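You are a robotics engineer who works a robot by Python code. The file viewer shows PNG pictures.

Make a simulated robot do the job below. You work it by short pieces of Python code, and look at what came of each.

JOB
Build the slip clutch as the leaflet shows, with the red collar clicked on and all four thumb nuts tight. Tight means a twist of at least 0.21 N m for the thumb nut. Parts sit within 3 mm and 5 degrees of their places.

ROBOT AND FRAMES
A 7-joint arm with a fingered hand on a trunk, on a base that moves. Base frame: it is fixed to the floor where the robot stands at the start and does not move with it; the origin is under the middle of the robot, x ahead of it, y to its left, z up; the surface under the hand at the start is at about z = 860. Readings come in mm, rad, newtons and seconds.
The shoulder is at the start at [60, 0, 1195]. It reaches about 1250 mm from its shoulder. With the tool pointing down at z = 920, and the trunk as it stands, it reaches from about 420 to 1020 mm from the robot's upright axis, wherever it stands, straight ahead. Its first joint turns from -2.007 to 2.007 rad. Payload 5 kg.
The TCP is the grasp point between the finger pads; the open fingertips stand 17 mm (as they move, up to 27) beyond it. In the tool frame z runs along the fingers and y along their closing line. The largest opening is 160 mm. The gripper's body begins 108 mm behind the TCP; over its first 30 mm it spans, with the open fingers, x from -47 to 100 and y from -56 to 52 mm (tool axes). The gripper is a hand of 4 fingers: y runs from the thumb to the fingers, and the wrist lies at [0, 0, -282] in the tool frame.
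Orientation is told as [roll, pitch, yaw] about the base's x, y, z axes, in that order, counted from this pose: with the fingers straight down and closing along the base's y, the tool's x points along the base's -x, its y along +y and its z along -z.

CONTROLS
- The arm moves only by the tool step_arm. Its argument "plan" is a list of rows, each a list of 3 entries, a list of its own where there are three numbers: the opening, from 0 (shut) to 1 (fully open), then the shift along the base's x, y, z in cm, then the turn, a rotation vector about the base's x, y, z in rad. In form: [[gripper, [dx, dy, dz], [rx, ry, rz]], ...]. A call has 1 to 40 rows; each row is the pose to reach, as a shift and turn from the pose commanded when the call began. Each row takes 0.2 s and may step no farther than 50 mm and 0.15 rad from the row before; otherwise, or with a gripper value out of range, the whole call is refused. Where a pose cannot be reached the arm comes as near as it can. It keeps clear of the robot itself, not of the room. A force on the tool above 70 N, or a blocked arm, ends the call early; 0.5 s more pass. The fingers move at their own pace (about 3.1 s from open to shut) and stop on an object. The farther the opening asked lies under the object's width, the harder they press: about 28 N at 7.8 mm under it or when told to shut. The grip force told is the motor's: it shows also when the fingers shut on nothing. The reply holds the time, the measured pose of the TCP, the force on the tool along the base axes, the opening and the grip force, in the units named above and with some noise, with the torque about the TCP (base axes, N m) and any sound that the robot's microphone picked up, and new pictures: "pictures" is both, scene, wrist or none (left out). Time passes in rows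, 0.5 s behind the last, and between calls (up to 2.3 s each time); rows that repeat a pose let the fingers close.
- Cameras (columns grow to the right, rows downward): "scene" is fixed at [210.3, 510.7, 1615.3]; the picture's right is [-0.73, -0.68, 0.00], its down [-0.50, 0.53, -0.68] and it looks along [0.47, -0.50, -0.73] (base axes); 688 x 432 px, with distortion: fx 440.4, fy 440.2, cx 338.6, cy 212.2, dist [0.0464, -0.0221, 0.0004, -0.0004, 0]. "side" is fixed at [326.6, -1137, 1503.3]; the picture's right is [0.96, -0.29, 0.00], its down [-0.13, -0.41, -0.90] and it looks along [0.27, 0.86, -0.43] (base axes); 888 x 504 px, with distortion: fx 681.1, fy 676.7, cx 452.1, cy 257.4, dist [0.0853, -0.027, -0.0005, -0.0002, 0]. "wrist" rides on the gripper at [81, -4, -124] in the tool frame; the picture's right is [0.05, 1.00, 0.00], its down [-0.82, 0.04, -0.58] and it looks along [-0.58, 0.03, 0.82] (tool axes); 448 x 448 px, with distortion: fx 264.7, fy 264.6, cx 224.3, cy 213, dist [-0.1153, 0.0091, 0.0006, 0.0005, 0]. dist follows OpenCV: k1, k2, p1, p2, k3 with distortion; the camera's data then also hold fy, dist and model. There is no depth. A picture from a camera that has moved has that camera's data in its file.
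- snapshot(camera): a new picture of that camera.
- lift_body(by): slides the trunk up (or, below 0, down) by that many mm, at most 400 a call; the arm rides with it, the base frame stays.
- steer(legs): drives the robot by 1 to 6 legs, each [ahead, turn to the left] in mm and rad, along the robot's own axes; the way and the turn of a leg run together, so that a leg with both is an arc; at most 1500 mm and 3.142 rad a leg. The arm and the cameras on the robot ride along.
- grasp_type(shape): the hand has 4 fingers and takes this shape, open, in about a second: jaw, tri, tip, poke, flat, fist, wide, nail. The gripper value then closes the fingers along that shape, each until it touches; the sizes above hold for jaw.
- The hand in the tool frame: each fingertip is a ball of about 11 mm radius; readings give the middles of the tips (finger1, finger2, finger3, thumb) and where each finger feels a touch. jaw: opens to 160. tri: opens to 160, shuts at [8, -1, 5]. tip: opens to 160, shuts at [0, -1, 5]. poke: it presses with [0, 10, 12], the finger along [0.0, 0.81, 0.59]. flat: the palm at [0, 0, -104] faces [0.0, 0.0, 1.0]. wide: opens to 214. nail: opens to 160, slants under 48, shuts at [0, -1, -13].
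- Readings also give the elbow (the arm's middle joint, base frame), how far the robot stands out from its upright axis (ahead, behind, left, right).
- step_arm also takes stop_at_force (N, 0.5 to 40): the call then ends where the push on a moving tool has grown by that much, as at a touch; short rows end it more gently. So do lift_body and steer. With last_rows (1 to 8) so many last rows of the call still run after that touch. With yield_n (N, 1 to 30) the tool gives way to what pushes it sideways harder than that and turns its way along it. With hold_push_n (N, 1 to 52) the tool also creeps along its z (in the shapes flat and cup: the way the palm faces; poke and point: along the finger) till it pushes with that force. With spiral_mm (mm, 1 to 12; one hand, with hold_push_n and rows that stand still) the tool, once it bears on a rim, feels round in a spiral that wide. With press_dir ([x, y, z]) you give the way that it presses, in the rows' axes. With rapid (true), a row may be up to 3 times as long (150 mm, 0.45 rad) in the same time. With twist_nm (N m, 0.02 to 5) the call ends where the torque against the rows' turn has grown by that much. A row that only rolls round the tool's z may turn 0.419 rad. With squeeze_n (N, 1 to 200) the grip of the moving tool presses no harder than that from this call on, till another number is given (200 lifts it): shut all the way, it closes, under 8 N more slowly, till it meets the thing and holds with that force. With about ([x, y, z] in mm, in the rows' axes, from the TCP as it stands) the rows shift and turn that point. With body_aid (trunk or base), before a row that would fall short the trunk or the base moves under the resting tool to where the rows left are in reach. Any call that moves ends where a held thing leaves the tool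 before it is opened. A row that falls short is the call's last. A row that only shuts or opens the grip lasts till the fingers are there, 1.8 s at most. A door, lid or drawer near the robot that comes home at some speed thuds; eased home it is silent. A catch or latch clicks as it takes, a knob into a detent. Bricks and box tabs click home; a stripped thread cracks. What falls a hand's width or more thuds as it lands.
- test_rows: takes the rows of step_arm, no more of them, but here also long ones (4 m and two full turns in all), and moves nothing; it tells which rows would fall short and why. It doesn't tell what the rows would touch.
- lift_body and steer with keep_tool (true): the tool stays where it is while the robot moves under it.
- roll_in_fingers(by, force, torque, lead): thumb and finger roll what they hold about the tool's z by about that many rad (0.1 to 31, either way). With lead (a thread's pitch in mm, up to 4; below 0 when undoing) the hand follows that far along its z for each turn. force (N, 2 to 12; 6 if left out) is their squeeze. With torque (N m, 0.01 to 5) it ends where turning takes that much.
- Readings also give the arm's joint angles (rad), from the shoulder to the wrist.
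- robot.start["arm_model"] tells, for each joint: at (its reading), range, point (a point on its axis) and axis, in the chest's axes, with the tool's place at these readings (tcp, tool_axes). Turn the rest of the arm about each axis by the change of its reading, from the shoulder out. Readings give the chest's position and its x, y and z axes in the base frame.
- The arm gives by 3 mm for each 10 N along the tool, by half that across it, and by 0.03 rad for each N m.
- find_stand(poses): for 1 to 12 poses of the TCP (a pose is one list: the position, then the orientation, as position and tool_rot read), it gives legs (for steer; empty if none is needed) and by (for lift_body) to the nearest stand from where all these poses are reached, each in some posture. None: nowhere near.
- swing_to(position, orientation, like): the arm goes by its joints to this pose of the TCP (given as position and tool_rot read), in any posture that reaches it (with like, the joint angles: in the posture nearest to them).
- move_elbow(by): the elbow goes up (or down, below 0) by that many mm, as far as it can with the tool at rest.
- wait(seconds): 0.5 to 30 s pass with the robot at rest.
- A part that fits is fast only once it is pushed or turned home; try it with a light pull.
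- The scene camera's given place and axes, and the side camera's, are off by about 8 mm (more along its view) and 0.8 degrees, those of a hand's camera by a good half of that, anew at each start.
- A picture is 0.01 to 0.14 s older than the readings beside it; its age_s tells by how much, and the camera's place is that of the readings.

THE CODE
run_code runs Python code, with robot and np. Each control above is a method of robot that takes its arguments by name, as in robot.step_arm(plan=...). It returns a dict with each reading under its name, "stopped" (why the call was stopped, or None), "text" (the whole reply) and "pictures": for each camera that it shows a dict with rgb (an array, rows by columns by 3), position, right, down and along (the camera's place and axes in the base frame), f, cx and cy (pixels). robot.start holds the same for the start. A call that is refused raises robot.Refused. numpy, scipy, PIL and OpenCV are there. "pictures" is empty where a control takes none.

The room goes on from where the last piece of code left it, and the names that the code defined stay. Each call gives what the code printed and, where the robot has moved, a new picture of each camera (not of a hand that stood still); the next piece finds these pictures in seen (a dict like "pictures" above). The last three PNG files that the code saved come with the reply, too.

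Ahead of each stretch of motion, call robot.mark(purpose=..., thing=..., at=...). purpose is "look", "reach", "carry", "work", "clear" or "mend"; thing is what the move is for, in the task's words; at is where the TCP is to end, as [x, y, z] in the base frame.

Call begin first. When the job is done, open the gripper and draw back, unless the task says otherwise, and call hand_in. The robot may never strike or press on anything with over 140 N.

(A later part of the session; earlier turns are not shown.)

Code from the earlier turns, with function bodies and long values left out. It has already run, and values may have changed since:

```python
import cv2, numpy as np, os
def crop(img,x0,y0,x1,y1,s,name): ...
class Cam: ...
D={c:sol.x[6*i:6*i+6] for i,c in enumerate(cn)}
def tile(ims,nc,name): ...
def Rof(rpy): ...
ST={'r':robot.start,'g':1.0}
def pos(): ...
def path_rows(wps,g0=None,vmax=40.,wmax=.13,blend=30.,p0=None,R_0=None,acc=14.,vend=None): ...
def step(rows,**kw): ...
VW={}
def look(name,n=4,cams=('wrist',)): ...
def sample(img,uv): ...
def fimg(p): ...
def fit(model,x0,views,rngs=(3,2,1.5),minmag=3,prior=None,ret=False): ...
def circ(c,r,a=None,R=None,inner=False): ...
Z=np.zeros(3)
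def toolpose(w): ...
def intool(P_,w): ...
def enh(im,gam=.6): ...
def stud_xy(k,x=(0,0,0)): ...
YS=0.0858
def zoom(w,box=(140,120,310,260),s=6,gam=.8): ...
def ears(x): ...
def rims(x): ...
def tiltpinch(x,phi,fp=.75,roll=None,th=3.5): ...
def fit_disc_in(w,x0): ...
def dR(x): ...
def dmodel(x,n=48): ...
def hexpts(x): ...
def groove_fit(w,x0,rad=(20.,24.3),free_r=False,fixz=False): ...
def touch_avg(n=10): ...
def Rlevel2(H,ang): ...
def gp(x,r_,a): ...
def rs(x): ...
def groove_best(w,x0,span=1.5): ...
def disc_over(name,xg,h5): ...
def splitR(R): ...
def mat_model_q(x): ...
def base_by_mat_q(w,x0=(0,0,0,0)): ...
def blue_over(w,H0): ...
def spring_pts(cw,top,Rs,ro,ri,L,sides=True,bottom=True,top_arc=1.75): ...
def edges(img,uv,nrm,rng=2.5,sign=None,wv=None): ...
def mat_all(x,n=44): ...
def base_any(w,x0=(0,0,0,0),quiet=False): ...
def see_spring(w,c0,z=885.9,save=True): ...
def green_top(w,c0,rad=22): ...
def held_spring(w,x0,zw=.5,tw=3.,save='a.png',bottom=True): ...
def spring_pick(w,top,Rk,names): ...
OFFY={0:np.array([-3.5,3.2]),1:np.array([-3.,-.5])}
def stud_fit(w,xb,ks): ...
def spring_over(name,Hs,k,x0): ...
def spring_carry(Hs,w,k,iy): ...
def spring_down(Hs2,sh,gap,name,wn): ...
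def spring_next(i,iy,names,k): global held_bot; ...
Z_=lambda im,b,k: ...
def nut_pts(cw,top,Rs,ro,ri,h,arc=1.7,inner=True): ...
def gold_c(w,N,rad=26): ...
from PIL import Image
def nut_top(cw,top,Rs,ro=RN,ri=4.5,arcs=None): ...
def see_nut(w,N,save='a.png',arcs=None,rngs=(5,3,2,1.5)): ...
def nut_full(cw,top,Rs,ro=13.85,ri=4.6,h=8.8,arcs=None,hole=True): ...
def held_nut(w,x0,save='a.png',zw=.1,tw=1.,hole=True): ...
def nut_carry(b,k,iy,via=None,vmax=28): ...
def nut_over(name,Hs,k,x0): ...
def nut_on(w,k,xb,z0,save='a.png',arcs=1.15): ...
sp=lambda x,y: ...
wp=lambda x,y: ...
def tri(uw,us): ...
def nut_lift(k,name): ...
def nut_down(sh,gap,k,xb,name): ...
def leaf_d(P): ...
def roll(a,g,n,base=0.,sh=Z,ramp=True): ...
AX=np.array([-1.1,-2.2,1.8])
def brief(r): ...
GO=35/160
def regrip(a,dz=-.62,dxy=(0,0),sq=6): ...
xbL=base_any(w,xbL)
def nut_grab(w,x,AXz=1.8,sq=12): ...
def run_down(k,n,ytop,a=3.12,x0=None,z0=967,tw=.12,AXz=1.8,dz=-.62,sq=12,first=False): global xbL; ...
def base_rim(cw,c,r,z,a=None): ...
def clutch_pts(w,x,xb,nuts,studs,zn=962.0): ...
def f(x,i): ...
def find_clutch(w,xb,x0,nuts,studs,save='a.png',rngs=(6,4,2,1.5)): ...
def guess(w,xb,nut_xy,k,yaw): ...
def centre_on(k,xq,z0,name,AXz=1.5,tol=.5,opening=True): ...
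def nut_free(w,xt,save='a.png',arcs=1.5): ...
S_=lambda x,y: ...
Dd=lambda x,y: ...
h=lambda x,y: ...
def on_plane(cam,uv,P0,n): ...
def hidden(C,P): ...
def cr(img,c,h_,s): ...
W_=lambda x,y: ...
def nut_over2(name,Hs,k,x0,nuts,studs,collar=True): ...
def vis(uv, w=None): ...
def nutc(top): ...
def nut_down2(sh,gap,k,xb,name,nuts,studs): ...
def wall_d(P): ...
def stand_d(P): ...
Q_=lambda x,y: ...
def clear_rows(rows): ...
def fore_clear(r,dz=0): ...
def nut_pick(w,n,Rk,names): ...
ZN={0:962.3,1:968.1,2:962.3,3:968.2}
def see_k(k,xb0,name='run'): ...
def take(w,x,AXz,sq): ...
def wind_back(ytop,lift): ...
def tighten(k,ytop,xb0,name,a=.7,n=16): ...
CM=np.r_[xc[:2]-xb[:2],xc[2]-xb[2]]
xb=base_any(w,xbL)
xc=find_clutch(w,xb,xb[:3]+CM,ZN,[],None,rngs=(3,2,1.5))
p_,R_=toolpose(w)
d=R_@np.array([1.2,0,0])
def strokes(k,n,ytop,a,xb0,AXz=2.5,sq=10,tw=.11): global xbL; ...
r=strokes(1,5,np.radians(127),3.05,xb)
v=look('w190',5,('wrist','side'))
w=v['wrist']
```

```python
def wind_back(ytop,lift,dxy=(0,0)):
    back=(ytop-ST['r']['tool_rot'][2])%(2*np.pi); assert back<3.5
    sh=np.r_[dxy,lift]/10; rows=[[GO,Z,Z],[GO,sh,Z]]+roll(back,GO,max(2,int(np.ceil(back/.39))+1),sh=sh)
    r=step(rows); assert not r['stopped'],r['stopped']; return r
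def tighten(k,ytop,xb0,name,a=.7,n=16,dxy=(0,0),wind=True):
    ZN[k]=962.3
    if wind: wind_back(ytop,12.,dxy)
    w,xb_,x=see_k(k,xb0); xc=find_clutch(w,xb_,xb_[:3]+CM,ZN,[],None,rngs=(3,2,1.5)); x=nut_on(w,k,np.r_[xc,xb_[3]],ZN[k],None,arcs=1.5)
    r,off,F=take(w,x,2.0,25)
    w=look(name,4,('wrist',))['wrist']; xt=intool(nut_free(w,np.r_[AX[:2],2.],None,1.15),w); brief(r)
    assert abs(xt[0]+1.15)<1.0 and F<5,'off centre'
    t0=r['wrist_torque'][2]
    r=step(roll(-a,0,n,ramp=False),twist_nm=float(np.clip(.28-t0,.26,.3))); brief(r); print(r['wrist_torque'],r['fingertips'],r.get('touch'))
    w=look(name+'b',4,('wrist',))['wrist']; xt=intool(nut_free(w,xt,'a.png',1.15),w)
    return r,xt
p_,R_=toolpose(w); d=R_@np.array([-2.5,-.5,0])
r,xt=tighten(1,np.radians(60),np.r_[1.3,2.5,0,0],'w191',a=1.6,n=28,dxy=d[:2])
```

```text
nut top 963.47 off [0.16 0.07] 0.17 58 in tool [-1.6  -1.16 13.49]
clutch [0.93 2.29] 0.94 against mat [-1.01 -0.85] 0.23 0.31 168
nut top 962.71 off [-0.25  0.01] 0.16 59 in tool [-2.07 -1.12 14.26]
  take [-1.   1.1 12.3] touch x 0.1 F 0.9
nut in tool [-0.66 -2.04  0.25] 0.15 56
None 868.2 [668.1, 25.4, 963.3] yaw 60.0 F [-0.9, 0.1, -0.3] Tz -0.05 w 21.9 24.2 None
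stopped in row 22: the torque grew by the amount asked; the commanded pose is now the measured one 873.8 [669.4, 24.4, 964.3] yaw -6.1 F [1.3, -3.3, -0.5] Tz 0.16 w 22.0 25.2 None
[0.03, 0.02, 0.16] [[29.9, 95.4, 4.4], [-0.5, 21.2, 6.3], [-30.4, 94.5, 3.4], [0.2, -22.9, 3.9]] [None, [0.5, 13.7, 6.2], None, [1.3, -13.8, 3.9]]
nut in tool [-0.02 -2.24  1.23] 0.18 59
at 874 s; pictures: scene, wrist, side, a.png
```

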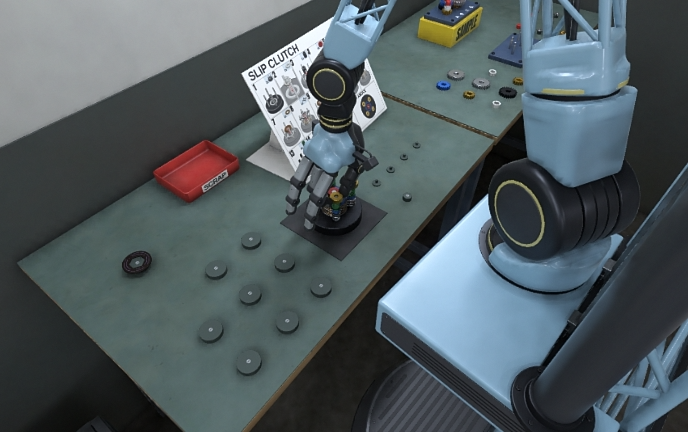

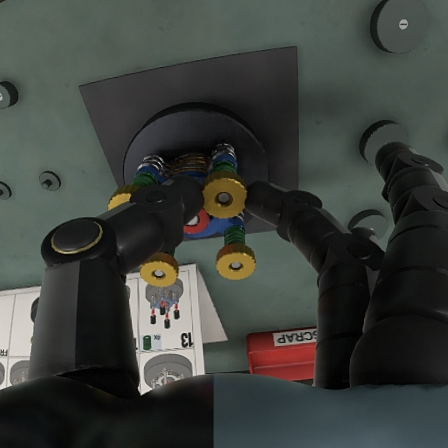

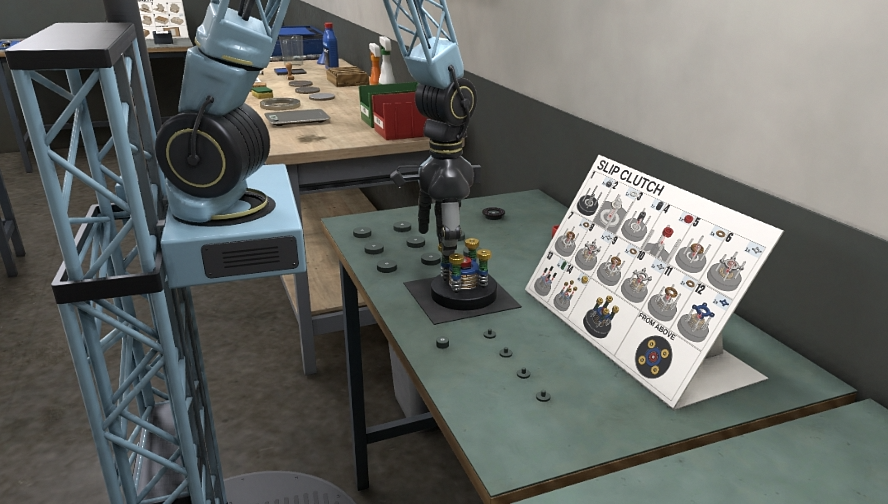

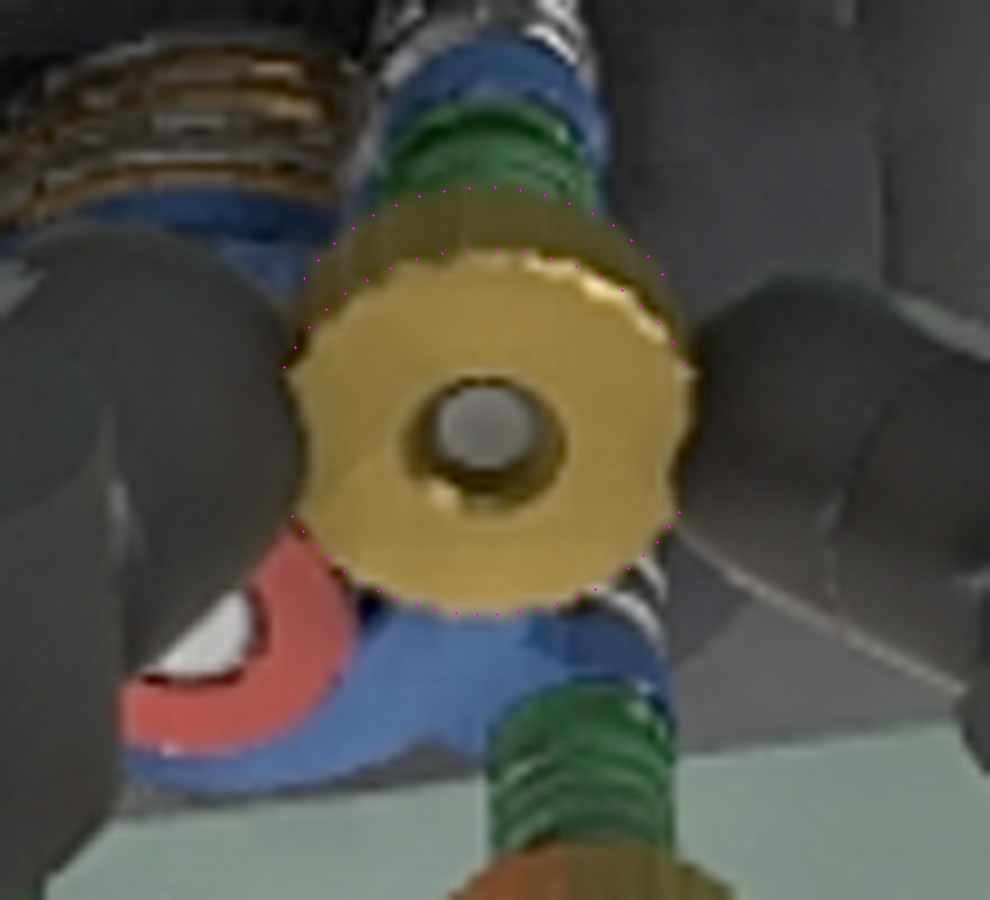

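```python
d=np.array([.2,-.9,0])
r=step([[0,d/10,Z]]+roll(-.72,0,16,sh=d/10,ramp=False),twist_nm=.15); brief(r); print(r['wrist_torque'],r['fingertips'],r.get('touch'))
w=look('w192',4,('wrist',))['wrist']; xt=intool(nut_free(w,xt,'a.png',1.15),w)
```

```text
stopped in row 15: the torque grew by the amount asked; the commanded pose is now the measured one 877.0 [669.6, 24.3, 964.8] yaw -36.6 F [2.1, -1.1, 0.4] Tz 0.16 w 22.4 25.8 None
[0.04, -0.07, 0.16] [[29.9, 95.4, 4.4], [-0.5, 21.2, 6.3], [-30.4, 94.5, 3.4], [0.2, -22.9, 3.9]] [None, [-0.8, 13.9, 5.6], None, [2.4, -13.9, 4.5]]
nut in tool [ 0.14 -2.16  1.2 ] 0.23 54
at 877 s; pictures: scene, wrist, side, a.png
```

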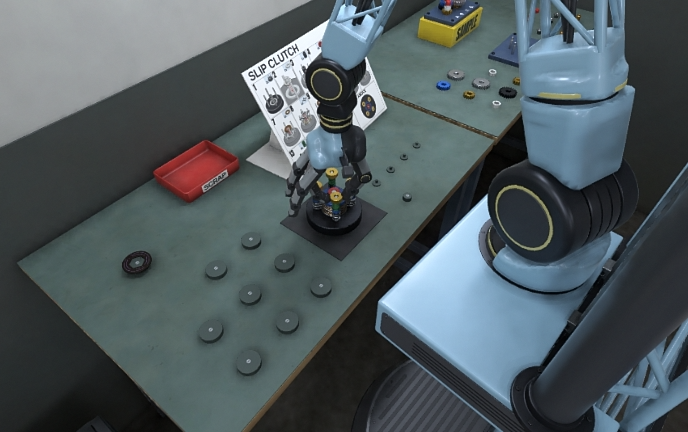

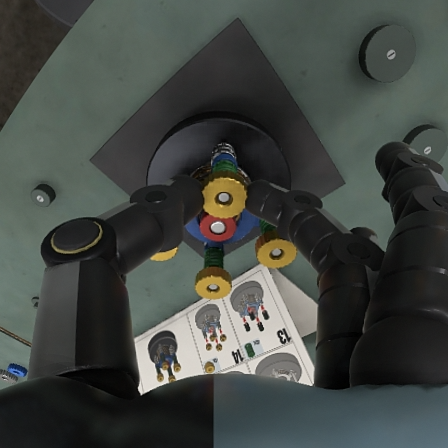

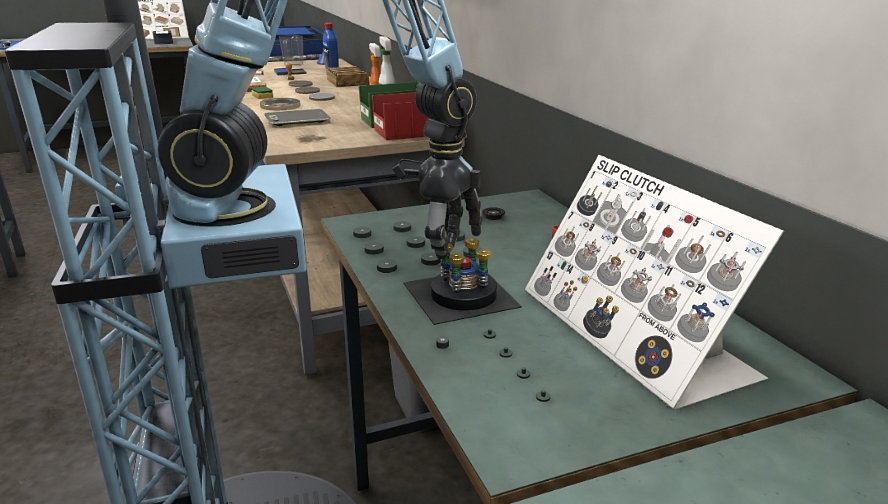

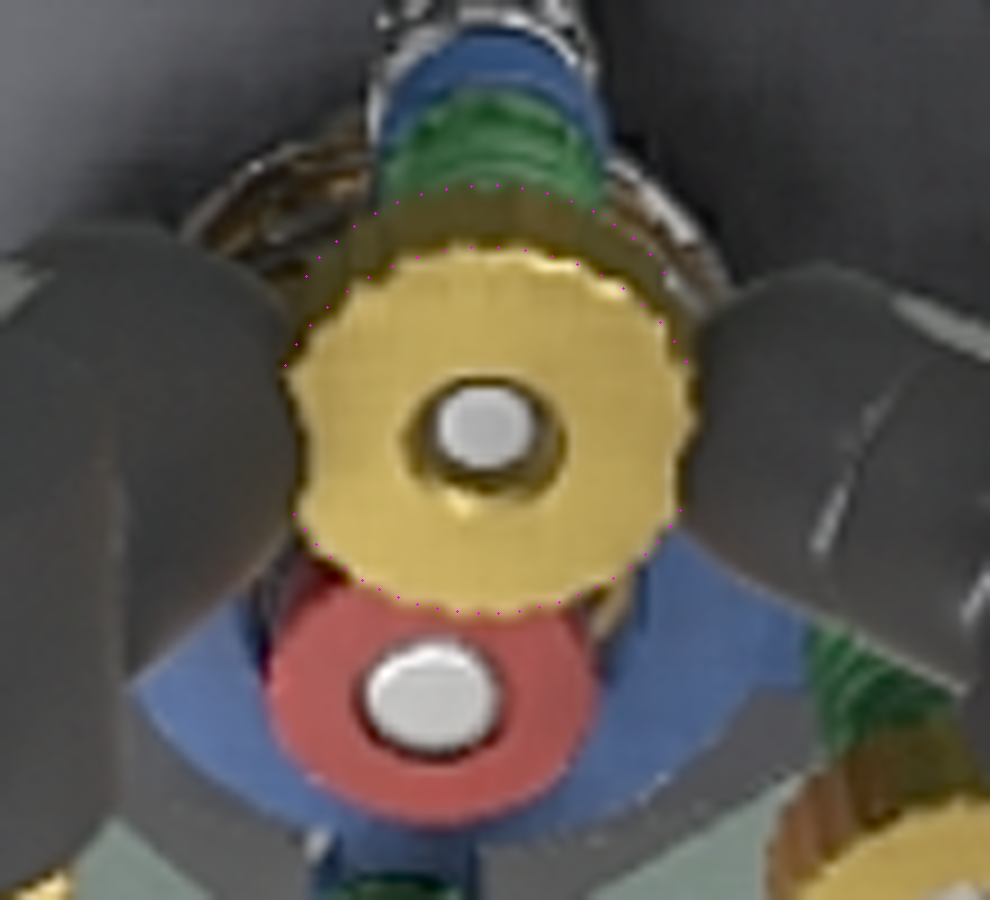

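```python
p_,R_=toolpose(w); d=R_@np.array([.8,0,0])
r,xt=tighten(1,np.radians(60),np.r_[1.9,3.,0,0],'w193',a=.8,n=18,dxy=d[:2])
```

```text
nut top 963.23 off [0.13 0.23] 0.15 58 in tool [-1.36 -2.1  12.26]
clutch [-1.04  2.64] 0.21 against mat [-1.   -0.77] 0.26 0.28 159
nut top 962.57 off [-0.24  0.01] 0.14 60 in tool [-1.75 -2.14 12.92]
  take [-0.7  0.1 10.9] touch x 0.1 F 0.6
nut in tool [-0.55 -2.79  2.  ] 0.13 61
None 882.0 [668.4, 25.2, 965.7] yaw 59.6 F [-0.5, 0.3, -0.5] Tz 0.05 w 21.8 25.2 None
stopped in row 5: the torque grew by the amount asked; the commanded pose is now the measured one 883.4 [668.6, 26.5, 965.1] yaw 52.2 F [3.0, 2.7, 0.6] Tz 0.09 w 21.8 24.9 None
[0.0, 0.03, 0.09] [[29.4, 95.3, 5.6], [0.4, 21.1, 6.4], [-29.7, 98.7, 3.3], [0.9, -22.1, 3.8]] [None, [1.0, 13.8, 5.8], None, [1.7, -14.4, 4.6]]
nut in tool [ 0.8  -2.67  1.7 ] 0.21 59
at 883 s; pictures: scene, wrist, side, a.png
```

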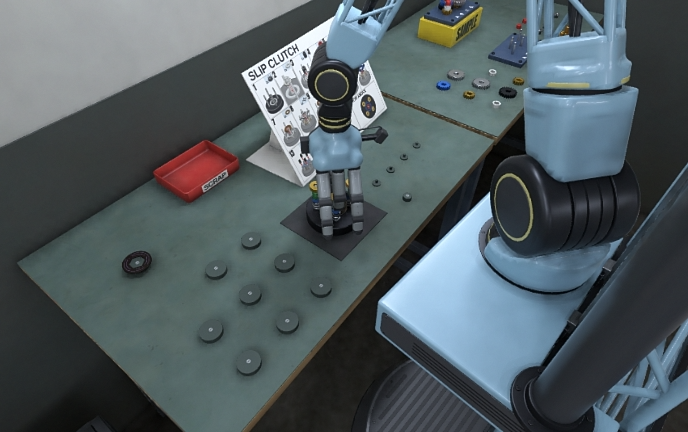

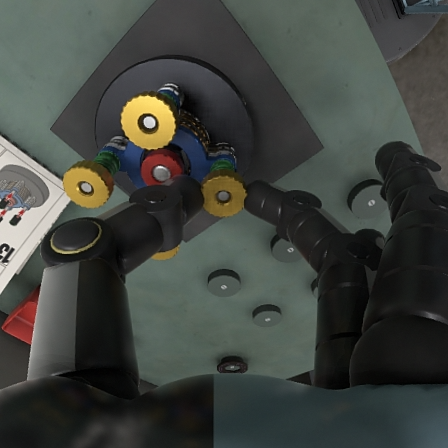

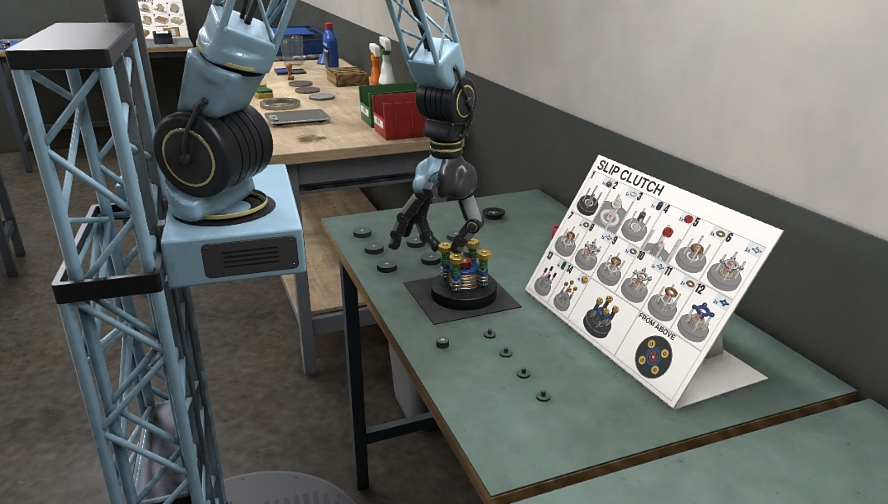

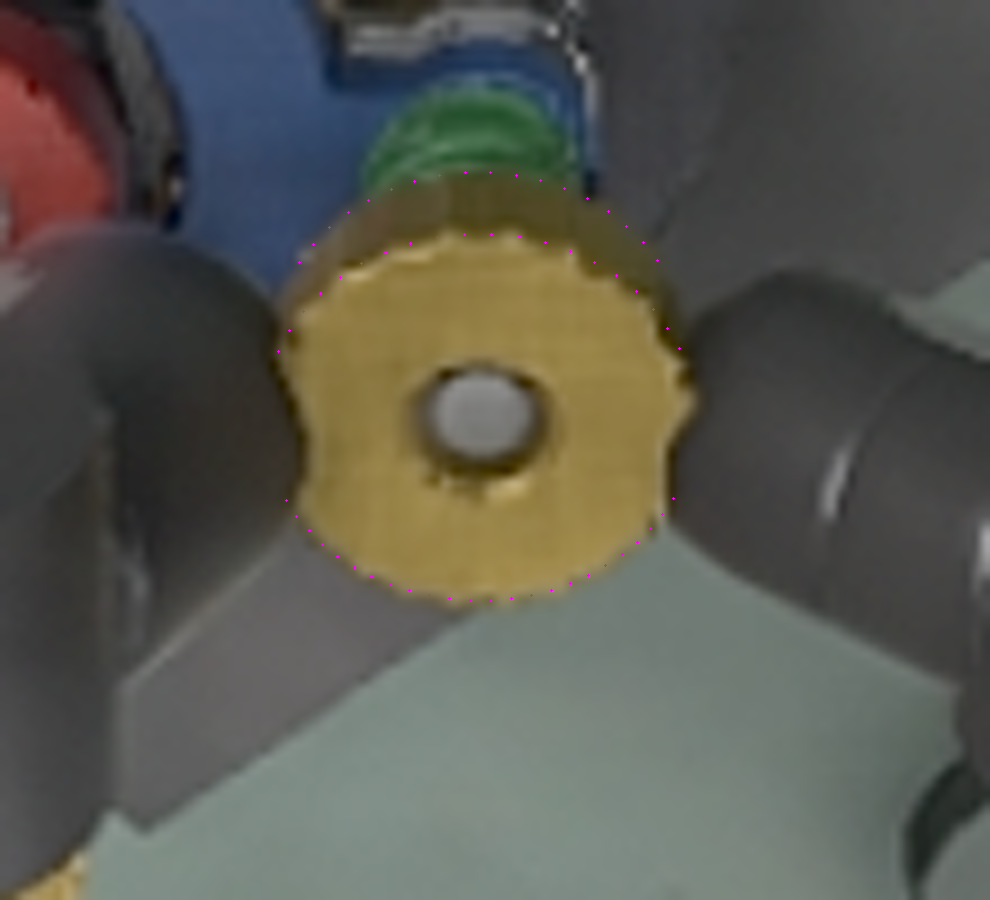

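```python
p_,R_=toolpose(w); d=R_@np.array([1.8,-.4,0])
r=step([[GO,Z,Z],[GO,d/10,Z]]); brief(r)
w=look('w194',5,('wrist',))['wrist']; xb=base_any(w,np.r_[0,3.4,0,0],quiet=True); xc=find_clutch(w,xb,xb[:3]+np.r_[-1,-.8,.004],ZN,[],None,rngs=(3,2,1.5))
xt=intool(nut_free(w,np.r_[AX[:2],1.7],'a.png',1.5),w)
```

```text
None 885.7 [667.1, 26.2, 962.8] yaw 51.9 F [0.5, -0.3, 0.0] Tz 0.01 w 36.1 0.0 None
clutch [1.   1.53] 0.39 against mat [-0.83 -0.58] 0.35 0.31 172
nut in tool [-1.23 -4.94  1.53] 0.17 58
at 886 s; pictures: scene, wrist, side, a.png
```

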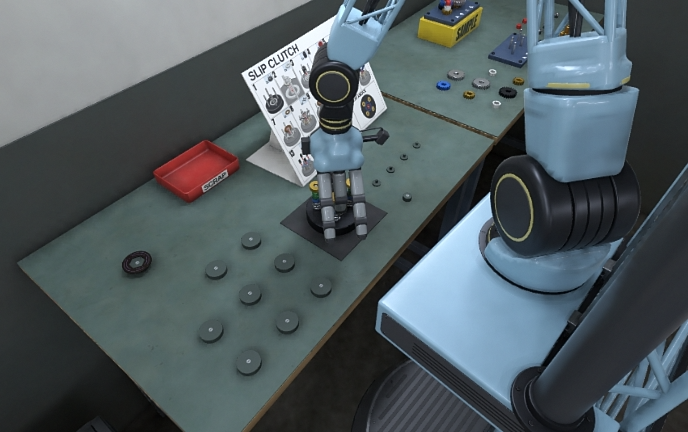

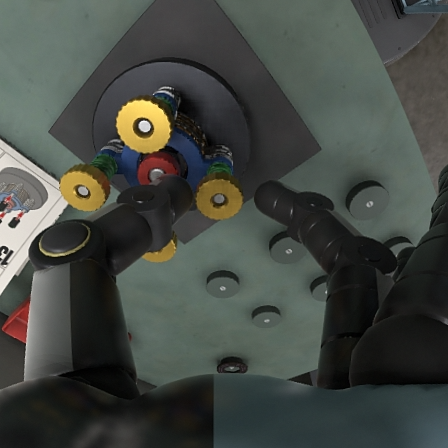

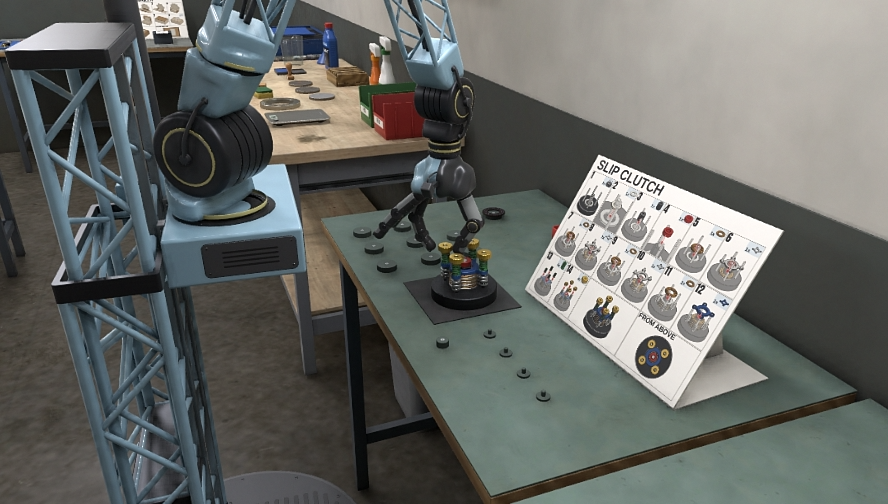

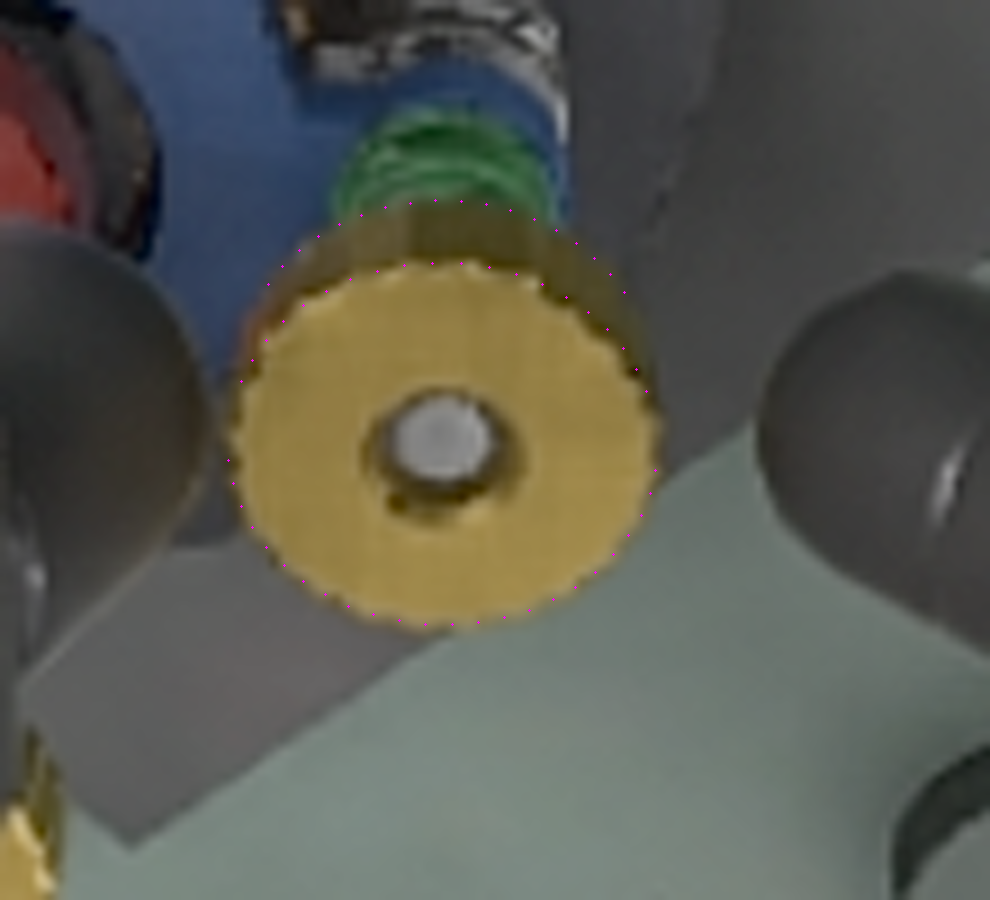

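```python
p_,R_=toolpose(w); d=R_@np.array([-.1,-2.3,0])
r=step([[GO,d/10,Z]]); brief(r)
w=look('w195',5,('wrist',))['wrist']; xt=intool(nut_free(w,np.r_[AX[:2],1.6],None,1.5),w)
e=xt-AX; assert abs(e[0])<.75 and abs(e[1])<1.6,e
r=step([[0,Z,Z]]*2,squeeze_n=28); brief(r); print(r['touch'])
w=look('w196',5,('wrist',))['wrist']; xt=intool(nut_free(w,xt,None,1.15),w)
r=step(roll(-.17,0,6,ramp=False)); brief(r); print(r['wrist_torque'],r['touch'])
w=look('w197',5,('wrist',))['wrist']; xt=intool(nut_free(w,xt,'a.png',1.15),w)
```

```text
None 886.2 [670.7, 25.0, 965.6] yaw 51.9 F [0.3, -0.3, -0.4] Tz 0.03 w 36.1 0.1 None
nut in tool [-0.76 -3.03  1.51] 0.13 61
None 887.9 [668.8, 26.0, 963.9] yaw 52.1 F [-0.6, 2.5, -0.2] Tz 0.07 w 23.8 28.2 None
[None, [0.0, 13.5, 6.1], None, [1.9, -14.7, 3.3]]
nut in tool [-0.23 -2.26  1.06] 0.18 58
None 889.5 [670.4, 26.4, 964.5] yaw 42.2 F [3.8, 4.9, 0.3] Tz 0.15 w 23.7 28.2 None
[0.02, 0.06, 0.15] [None, [0.5, 14.1, 5.6], None, [1.2, -13.7, 2.7]]
nut in tool [ 1.08 -2.05  0.87] 0.2 59
at 889 s; pictures: scene, wrist, side, a.png
```

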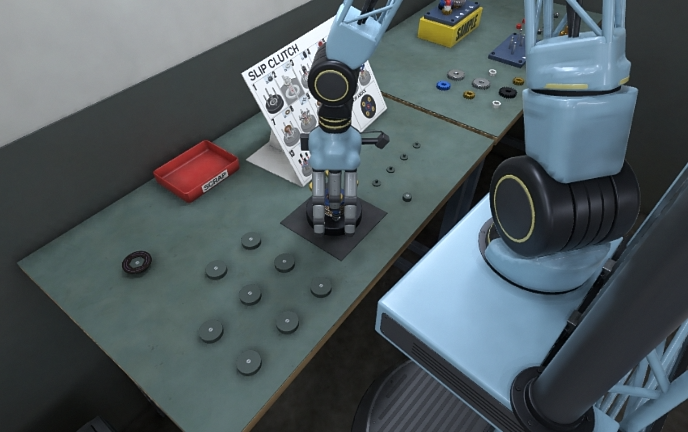

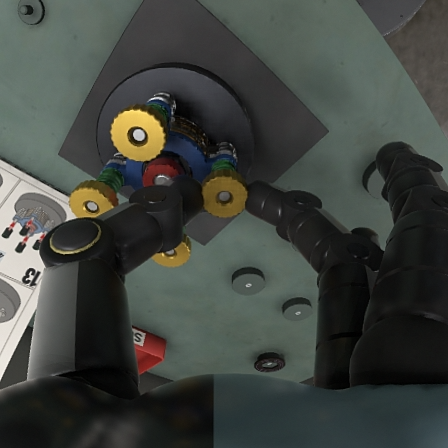

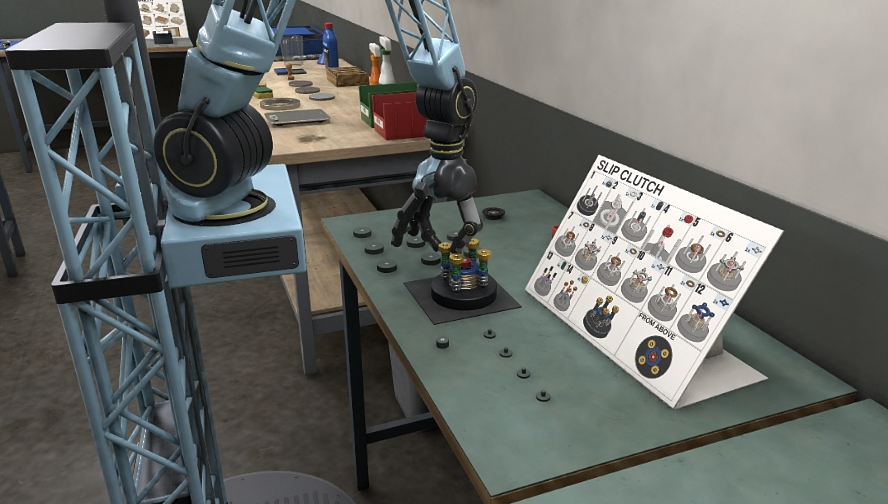

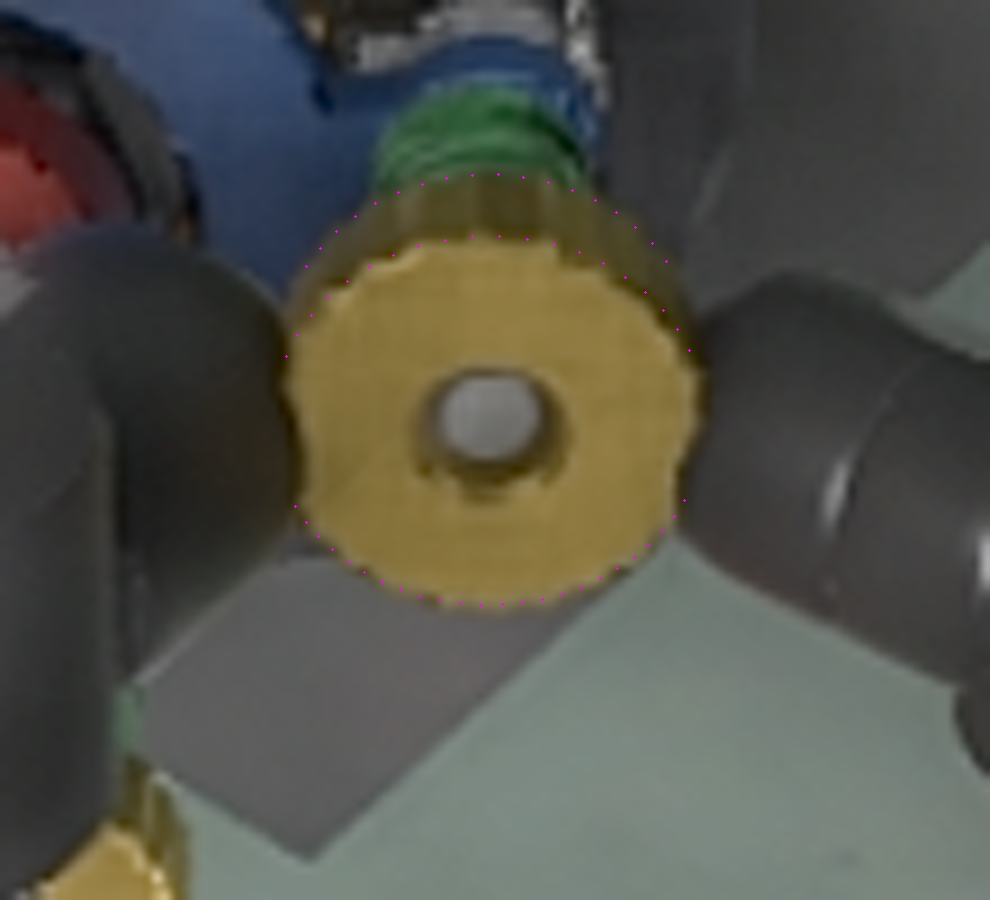

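```python
p_,R_=toolpose(w); d=R_@np.array([1.6,.3,0])
r=step([[GO,Z,Z],[GO,d/10,Z]]); brief(r)
for it in range(3):
    w=look('w198',5,('wrist',))['wrist']; xt=intool(nut_free(w,np.r_[AX[:2],1.3],None,1.5),w); e=xt-np.r_[-1.75,-2.5,xt[2]]
    if abs(e[0])<.45 and abs(e[1])<1.2: break
    if it==2: raise Exception('not centred')
    d=toolpose(w)[1]@e*.85; r=step([[GO,d/10,Z]]); brief(r)
r=step([[0,Z,Z]]*2,squeeze_n=26); brief(r); print(r['touch'])
w=look('w199',5,('wrist',))['wrist']; xt=intool(nut_free(w,xt,None,1.15),w)
for a in (.11,.05,.04,.04):
    r=step(roll(-a,0,max(2,int(a/.025)),ramp=False)); brief(r)
    w=look('w200',5,('wrist',))['wrist']; xt=intool(nut_free(w,xt,'a.png',1.15),w)
    if r['wrist_torque'][2]>=.265 or abs(xt[0]+1.2)>1.3: break
print(r['wrist_torque'],r['touch'])
```

```text
None 892.0 [667.3, 25.2, 965.0] yaw 42.4 F [-0.6, 0.0, 0.2] Tz -0.01 w 35.9 0.0 None
nut in tool [-2.2  -3.33  1.13] 0.16 59
None 892.5 [668.9, 24.9, 964.0] yaw 42.4 F [0.4, -0.2, 0.1] Tz -0.01 w 35.9 0.1 None
nut in tool [-1.44 -2.45  1.13] 0.14 58
None 894.2 [668.9, 25.0, 963.5] yaw 42.3 F [0.2, 0.2, 0.2] Tz -0.09 w 25.4 25.6 None
[None, [1.0, 13.1, 5.0], None, [-1.2, -14.2, 2.4]]
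nut in tool [-1.19 -2.15  0.45] 0.13 57
None 895.4 [668.5, 24.4, 963.5] yaw 35.9 F [-1.4, 2.7, 0.5] Tz 0.04 w 25.3 26.1 None
nut in tool [-1.46 -2.3   0.37] 0.15 60
None 896.1 [668.5, 24.6, 963.6] yaw 33.0 F [-1.5, 0.1, 0.7] Tz 0.16 w 25.3 26.3 None
nut in tool [-1.74 -2.11  0.49] 0.14 58
None 896.8 [668.2, 23.3, 963.7] yaw 31.2 F [1.0, -0.7, 0.9] Tz 0.21 w 25.3 25.6 None
nut in tool [-1.55 -2.17  0.5 ] 0.13 55
None 897.5 [668.4, 23.4, 963.7] yaw 28.9 F [0.9, -0.4, 0.6] Tz 0.29 w 25.3 26.2 None
nut in tool [-1.3  -2.09  0.4 ] 0.15 54
[0.05, 0.01, 0.29] [None, [0.3, 14.3, 4.6], None, [1.1, -13.9, 2.6]]
at 897 s; pictures: scene, wrist, side, a.png
```

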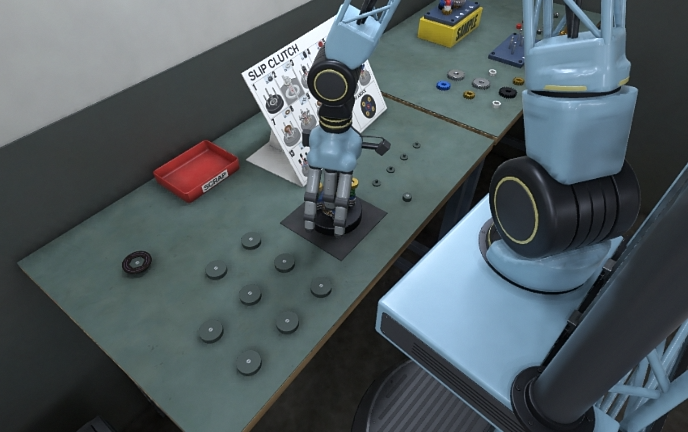

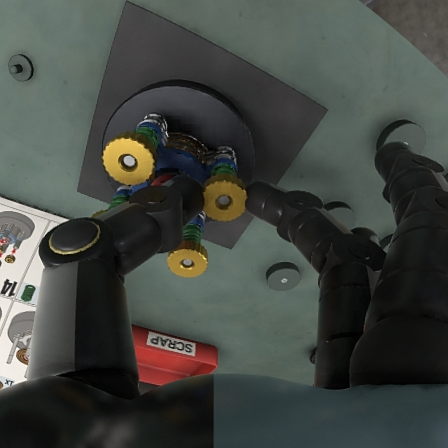

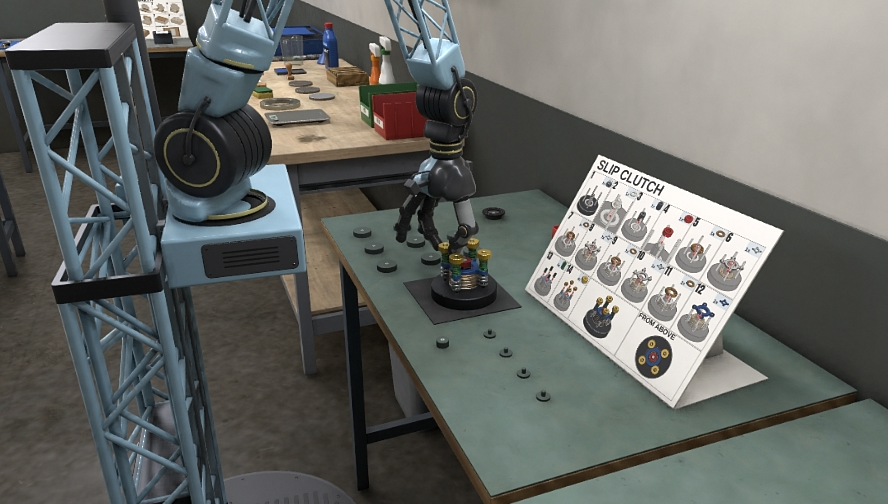

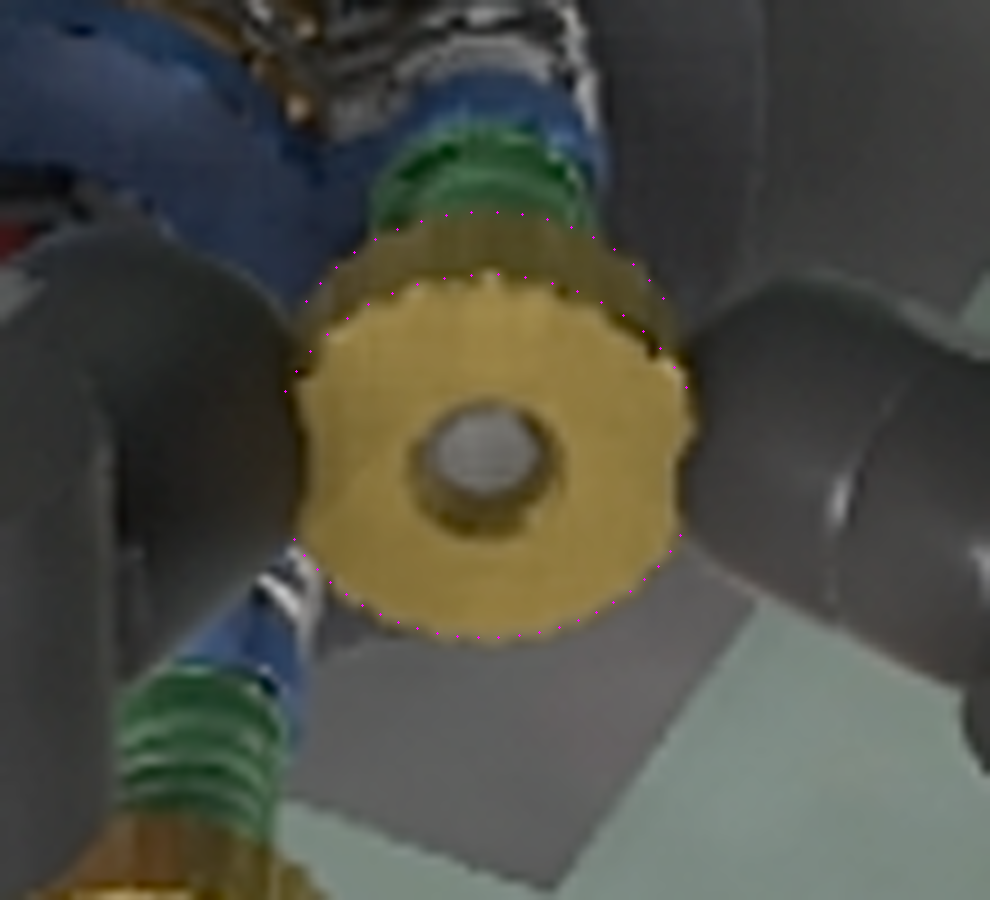

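```python
p=pos(); end=np.array([735.,70.,1090.])
robot.mark(purpose='clear',thing='thumb nut',at=list(end))
rows=path_rows([([p[0],p[1],1010],None,50/160),(end,Rof([0,0,np.radians(5)]),1.0)],g0=31/160,blend=20,vmax=26,acc=7)
rows=[[31/160,Z,Z]]+rows+[rows[-1]]*3
print(clear_rows(rows)); r=step(rows); brief(r); print(r['fingertips'])
v=look('fin',10,('wrist','side','scene')); w=v['wrist']
xb=base_any(w,np.r_[0,0,0,0]); ZN={k:962.3 for k in range(4)}
xc=find_clutch(w,xb,xb[:3]+np.r_[-1,-.7,.005],ZN,[],None,rngs=(3,2,1.5))
uv=Cam(w,D['wrist']).proj(np.array([[702,-2,930.]]))[0].astype(int); print(uv)
Image.fromarray(zoom(w,(max(uv[0]-90,0),max(uv[1]-90,0),uv[0]+90,uv[1]+90),6,.8)).save('d.png')
crop(enh(v['side']['rgb'],.8),420,225,510,315,11,'e.png')
```

```text
[167.8  68.4 350.6]
None 901.0 [733.4, 70.5, 1091.2] yaw 4.5 F [-0.6, -0.1, 0.1] Tz 0.02 w 116.0 0.0 None
[[30.2, 124.8, -15.0], [0.5, 73.1, 6.9], [-29.5, 123.3, -15.0], [-0.1, -74.6, 3.9]]
mat [-0.05  0.18  1.23] -0.04 0.11 101 [ 0 44 23 33]
clutch [-1.29 -1.01] 0.49 against mat [-1.24 -1.19] 0.53 0.22 215
[159  80]
at 901 s; pictures: scene, wrist, side, d.png, e.png
```

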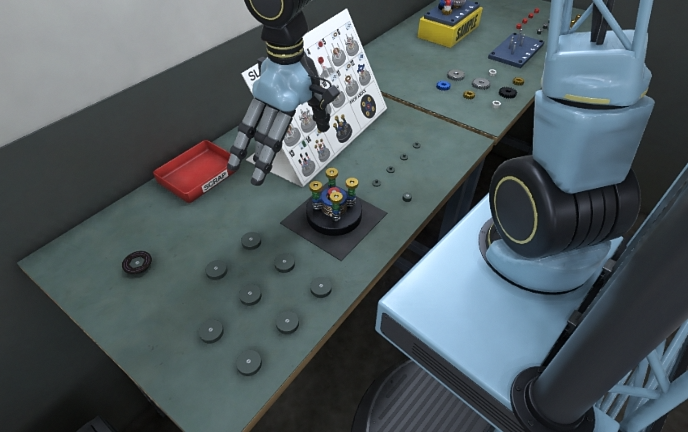

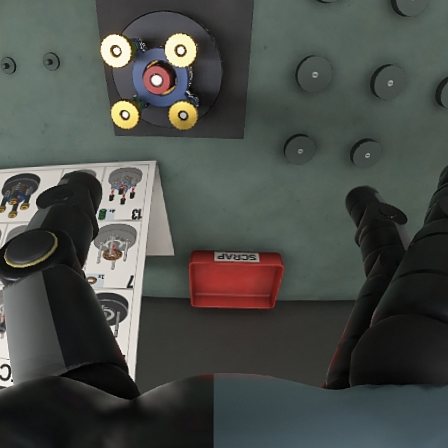

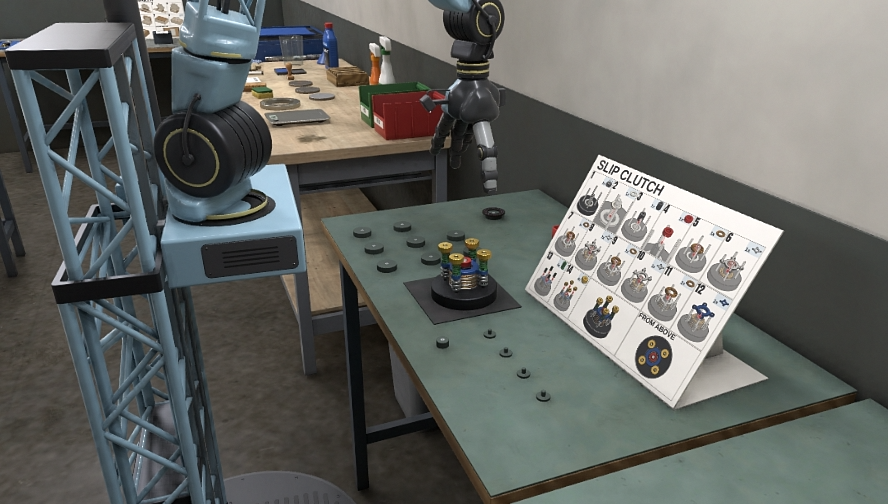

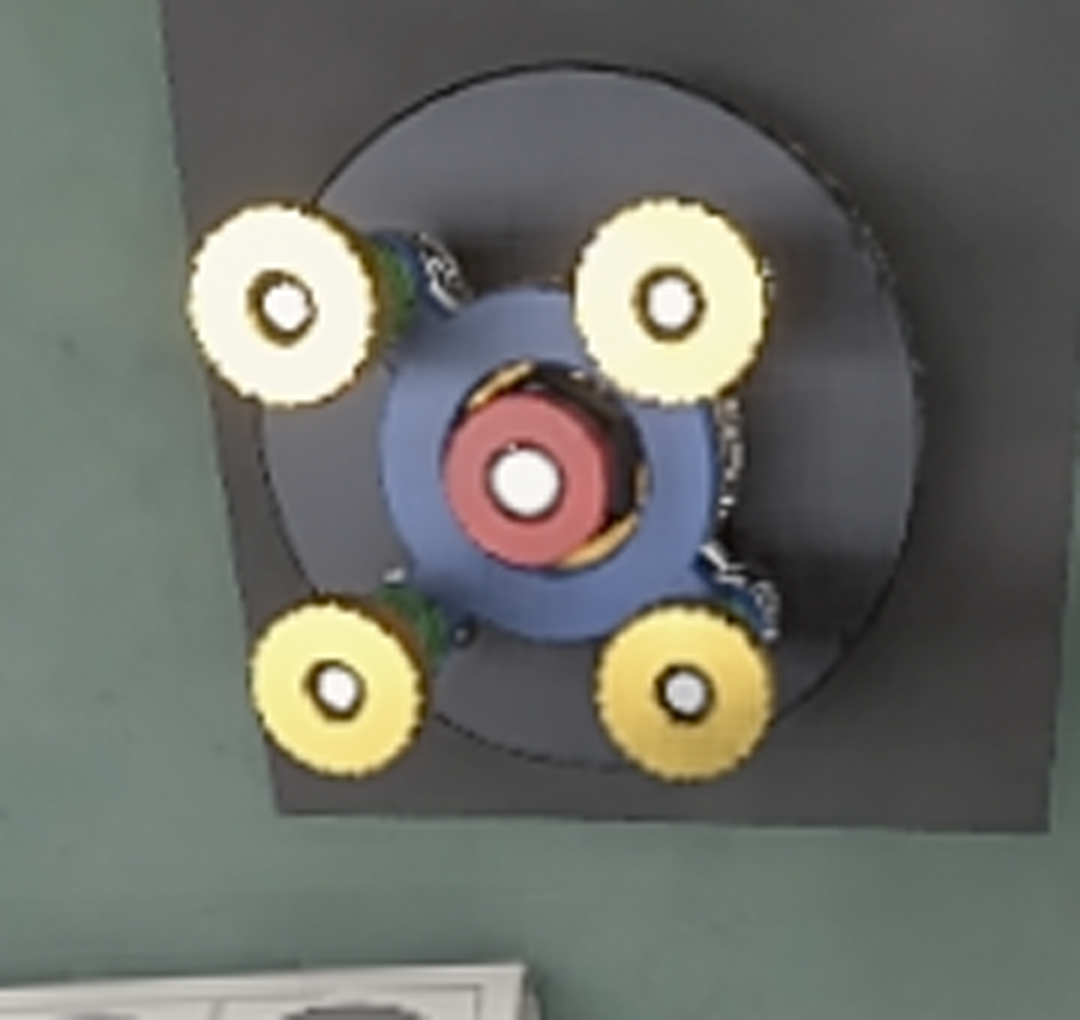

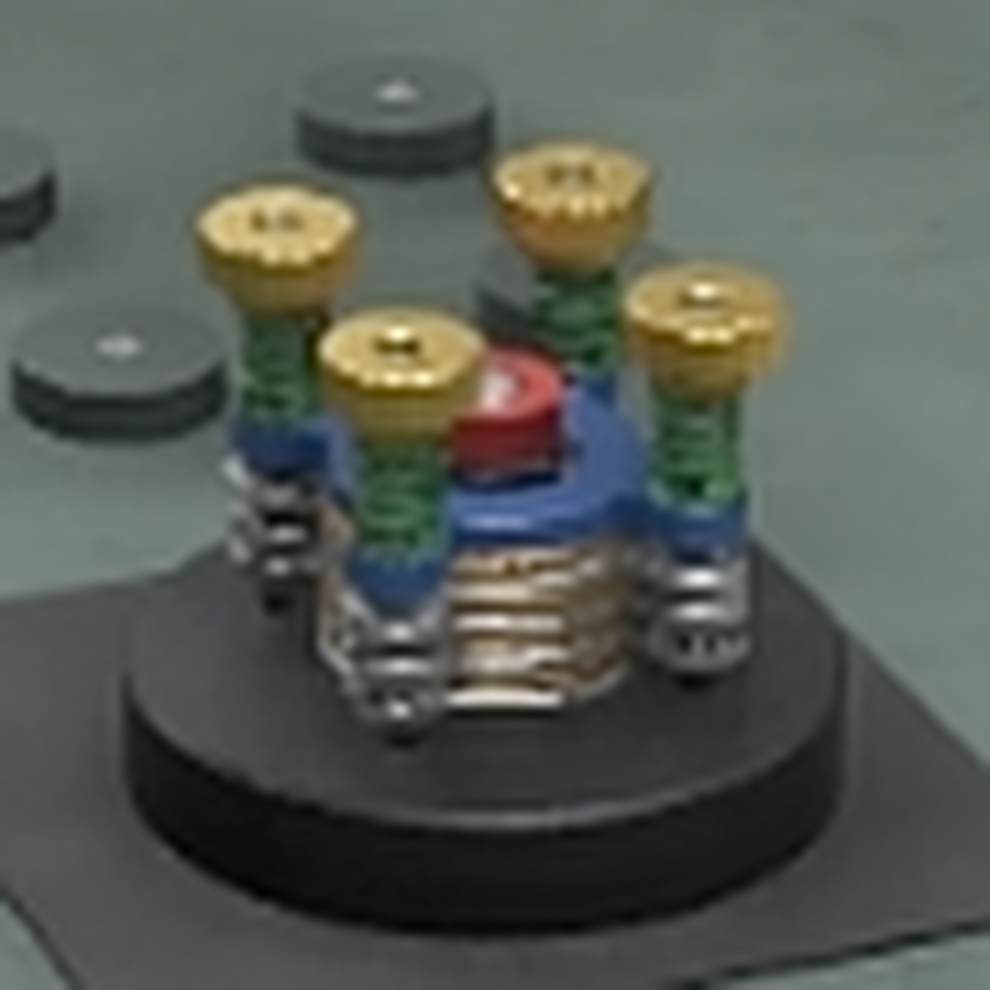

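```python
def knurl(name,k,x0,zn):
    w=VW[name]['wrist']; cw=Cam(w,D['wrist']); xb=base_any(w,np.r_[x0,0,0],quiet=True)
    f=lambda x,i:clutch_pts(w,x,xb,zn,[]); g=xb[:3]+(np.r_[.7,-.4,-.008] if name=='w154' else np.r_[-1,-.9,.006])
    xc,e,n=fit(f,g,[(fimg(w),cw)],(3,2,1.5),minmag=4)
    a=np.linspace(0,2*np.pi,720,endpoint=False); c=np.r_[stud_xy(k,xc),zn[k]+xb[3]]; out=[]
    I=np.mean([sample(w['rgb'].astype(np.float32),cw.proj(circ(c,r_,a+YS+xc[2])[0])[:,None,:])[:,0,:2].mean(1) for r_ in (13.3,13.6,13.9)],0)
    F=np.fft.rfft(I-I.mean()); m=np.argmax(np.abs(F[15:40]))+15
    print(name,k,'teeth',m,'amp',round(abs(F[m])/360,1),'phase deg',round(-np.degrees(np.angle(F[m]))/m%(360/m),1))
for nm,x0,zn in (('w154',OFFY[0],{0:962.2,2:963.5}),('w167',(-3.4,2.8),{0:962.2,2:962.4}),('w182',(-2.2,.4),{0:962.3,1:968.1,2:962.3,3:968.2}),('w189',(.5,5.3),{0:962.3,1:965.7,2:962.3,3:962.2}),('fin',(0,0),{k:962.3 for k in range(4)})):
    for k in (0,2,3):
        if k in zn and zn[k]<963: knurl(nm,k,x0,zn)
a=robot.start['pictures']['side']['rgb'][140:420,480:800]; b=VW['fin']['side']['rgb'][140:420,480:800]
c=robot.start['pictures']['scene']['rgb'][130:290,110:330]; d=VW['fin']['scene']['rgb'][130:290,110:330]
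tile([cv2.resize(i,None,fx=2,fy=2,interpolation=cv2.INTER_CUBIC) for i in (a,b)]+[cv2.resize(i,None,fx=2.9,fy=2.9,interpolation=cv2.INTER_CUBIC) for i in (c,d)],2,'d.png')
```

```text
w154 0 teeth 24 amp 37.3 phase deg 1.4
w167 0 teeth 24 amp 34.9 phase deg 1.1
w167 2 teeth 24 amp 8.2 phase deg 13.1
w182 0 teeth 24 amp 11.0 phase deg 0.4
w182 2 teeth 24 amp 14.4 phase deg 0.0
w189 0 teeth 24 amp 11.7 phase deg 2.2
w189 2 teeth 24 amp 16.4 phase deg 12.8
w189 3 teeth 24 amp 32.5 phase deg 8.4
fin 0 teeth 24 amp 13.3 phase deg 1.6
fin 2 teeth 24 amp 24.4 phase deg 12.8
fin 3 teeth 24 amp 17.7 phase deg 8.8
at 901 s; pictures: d.png
```

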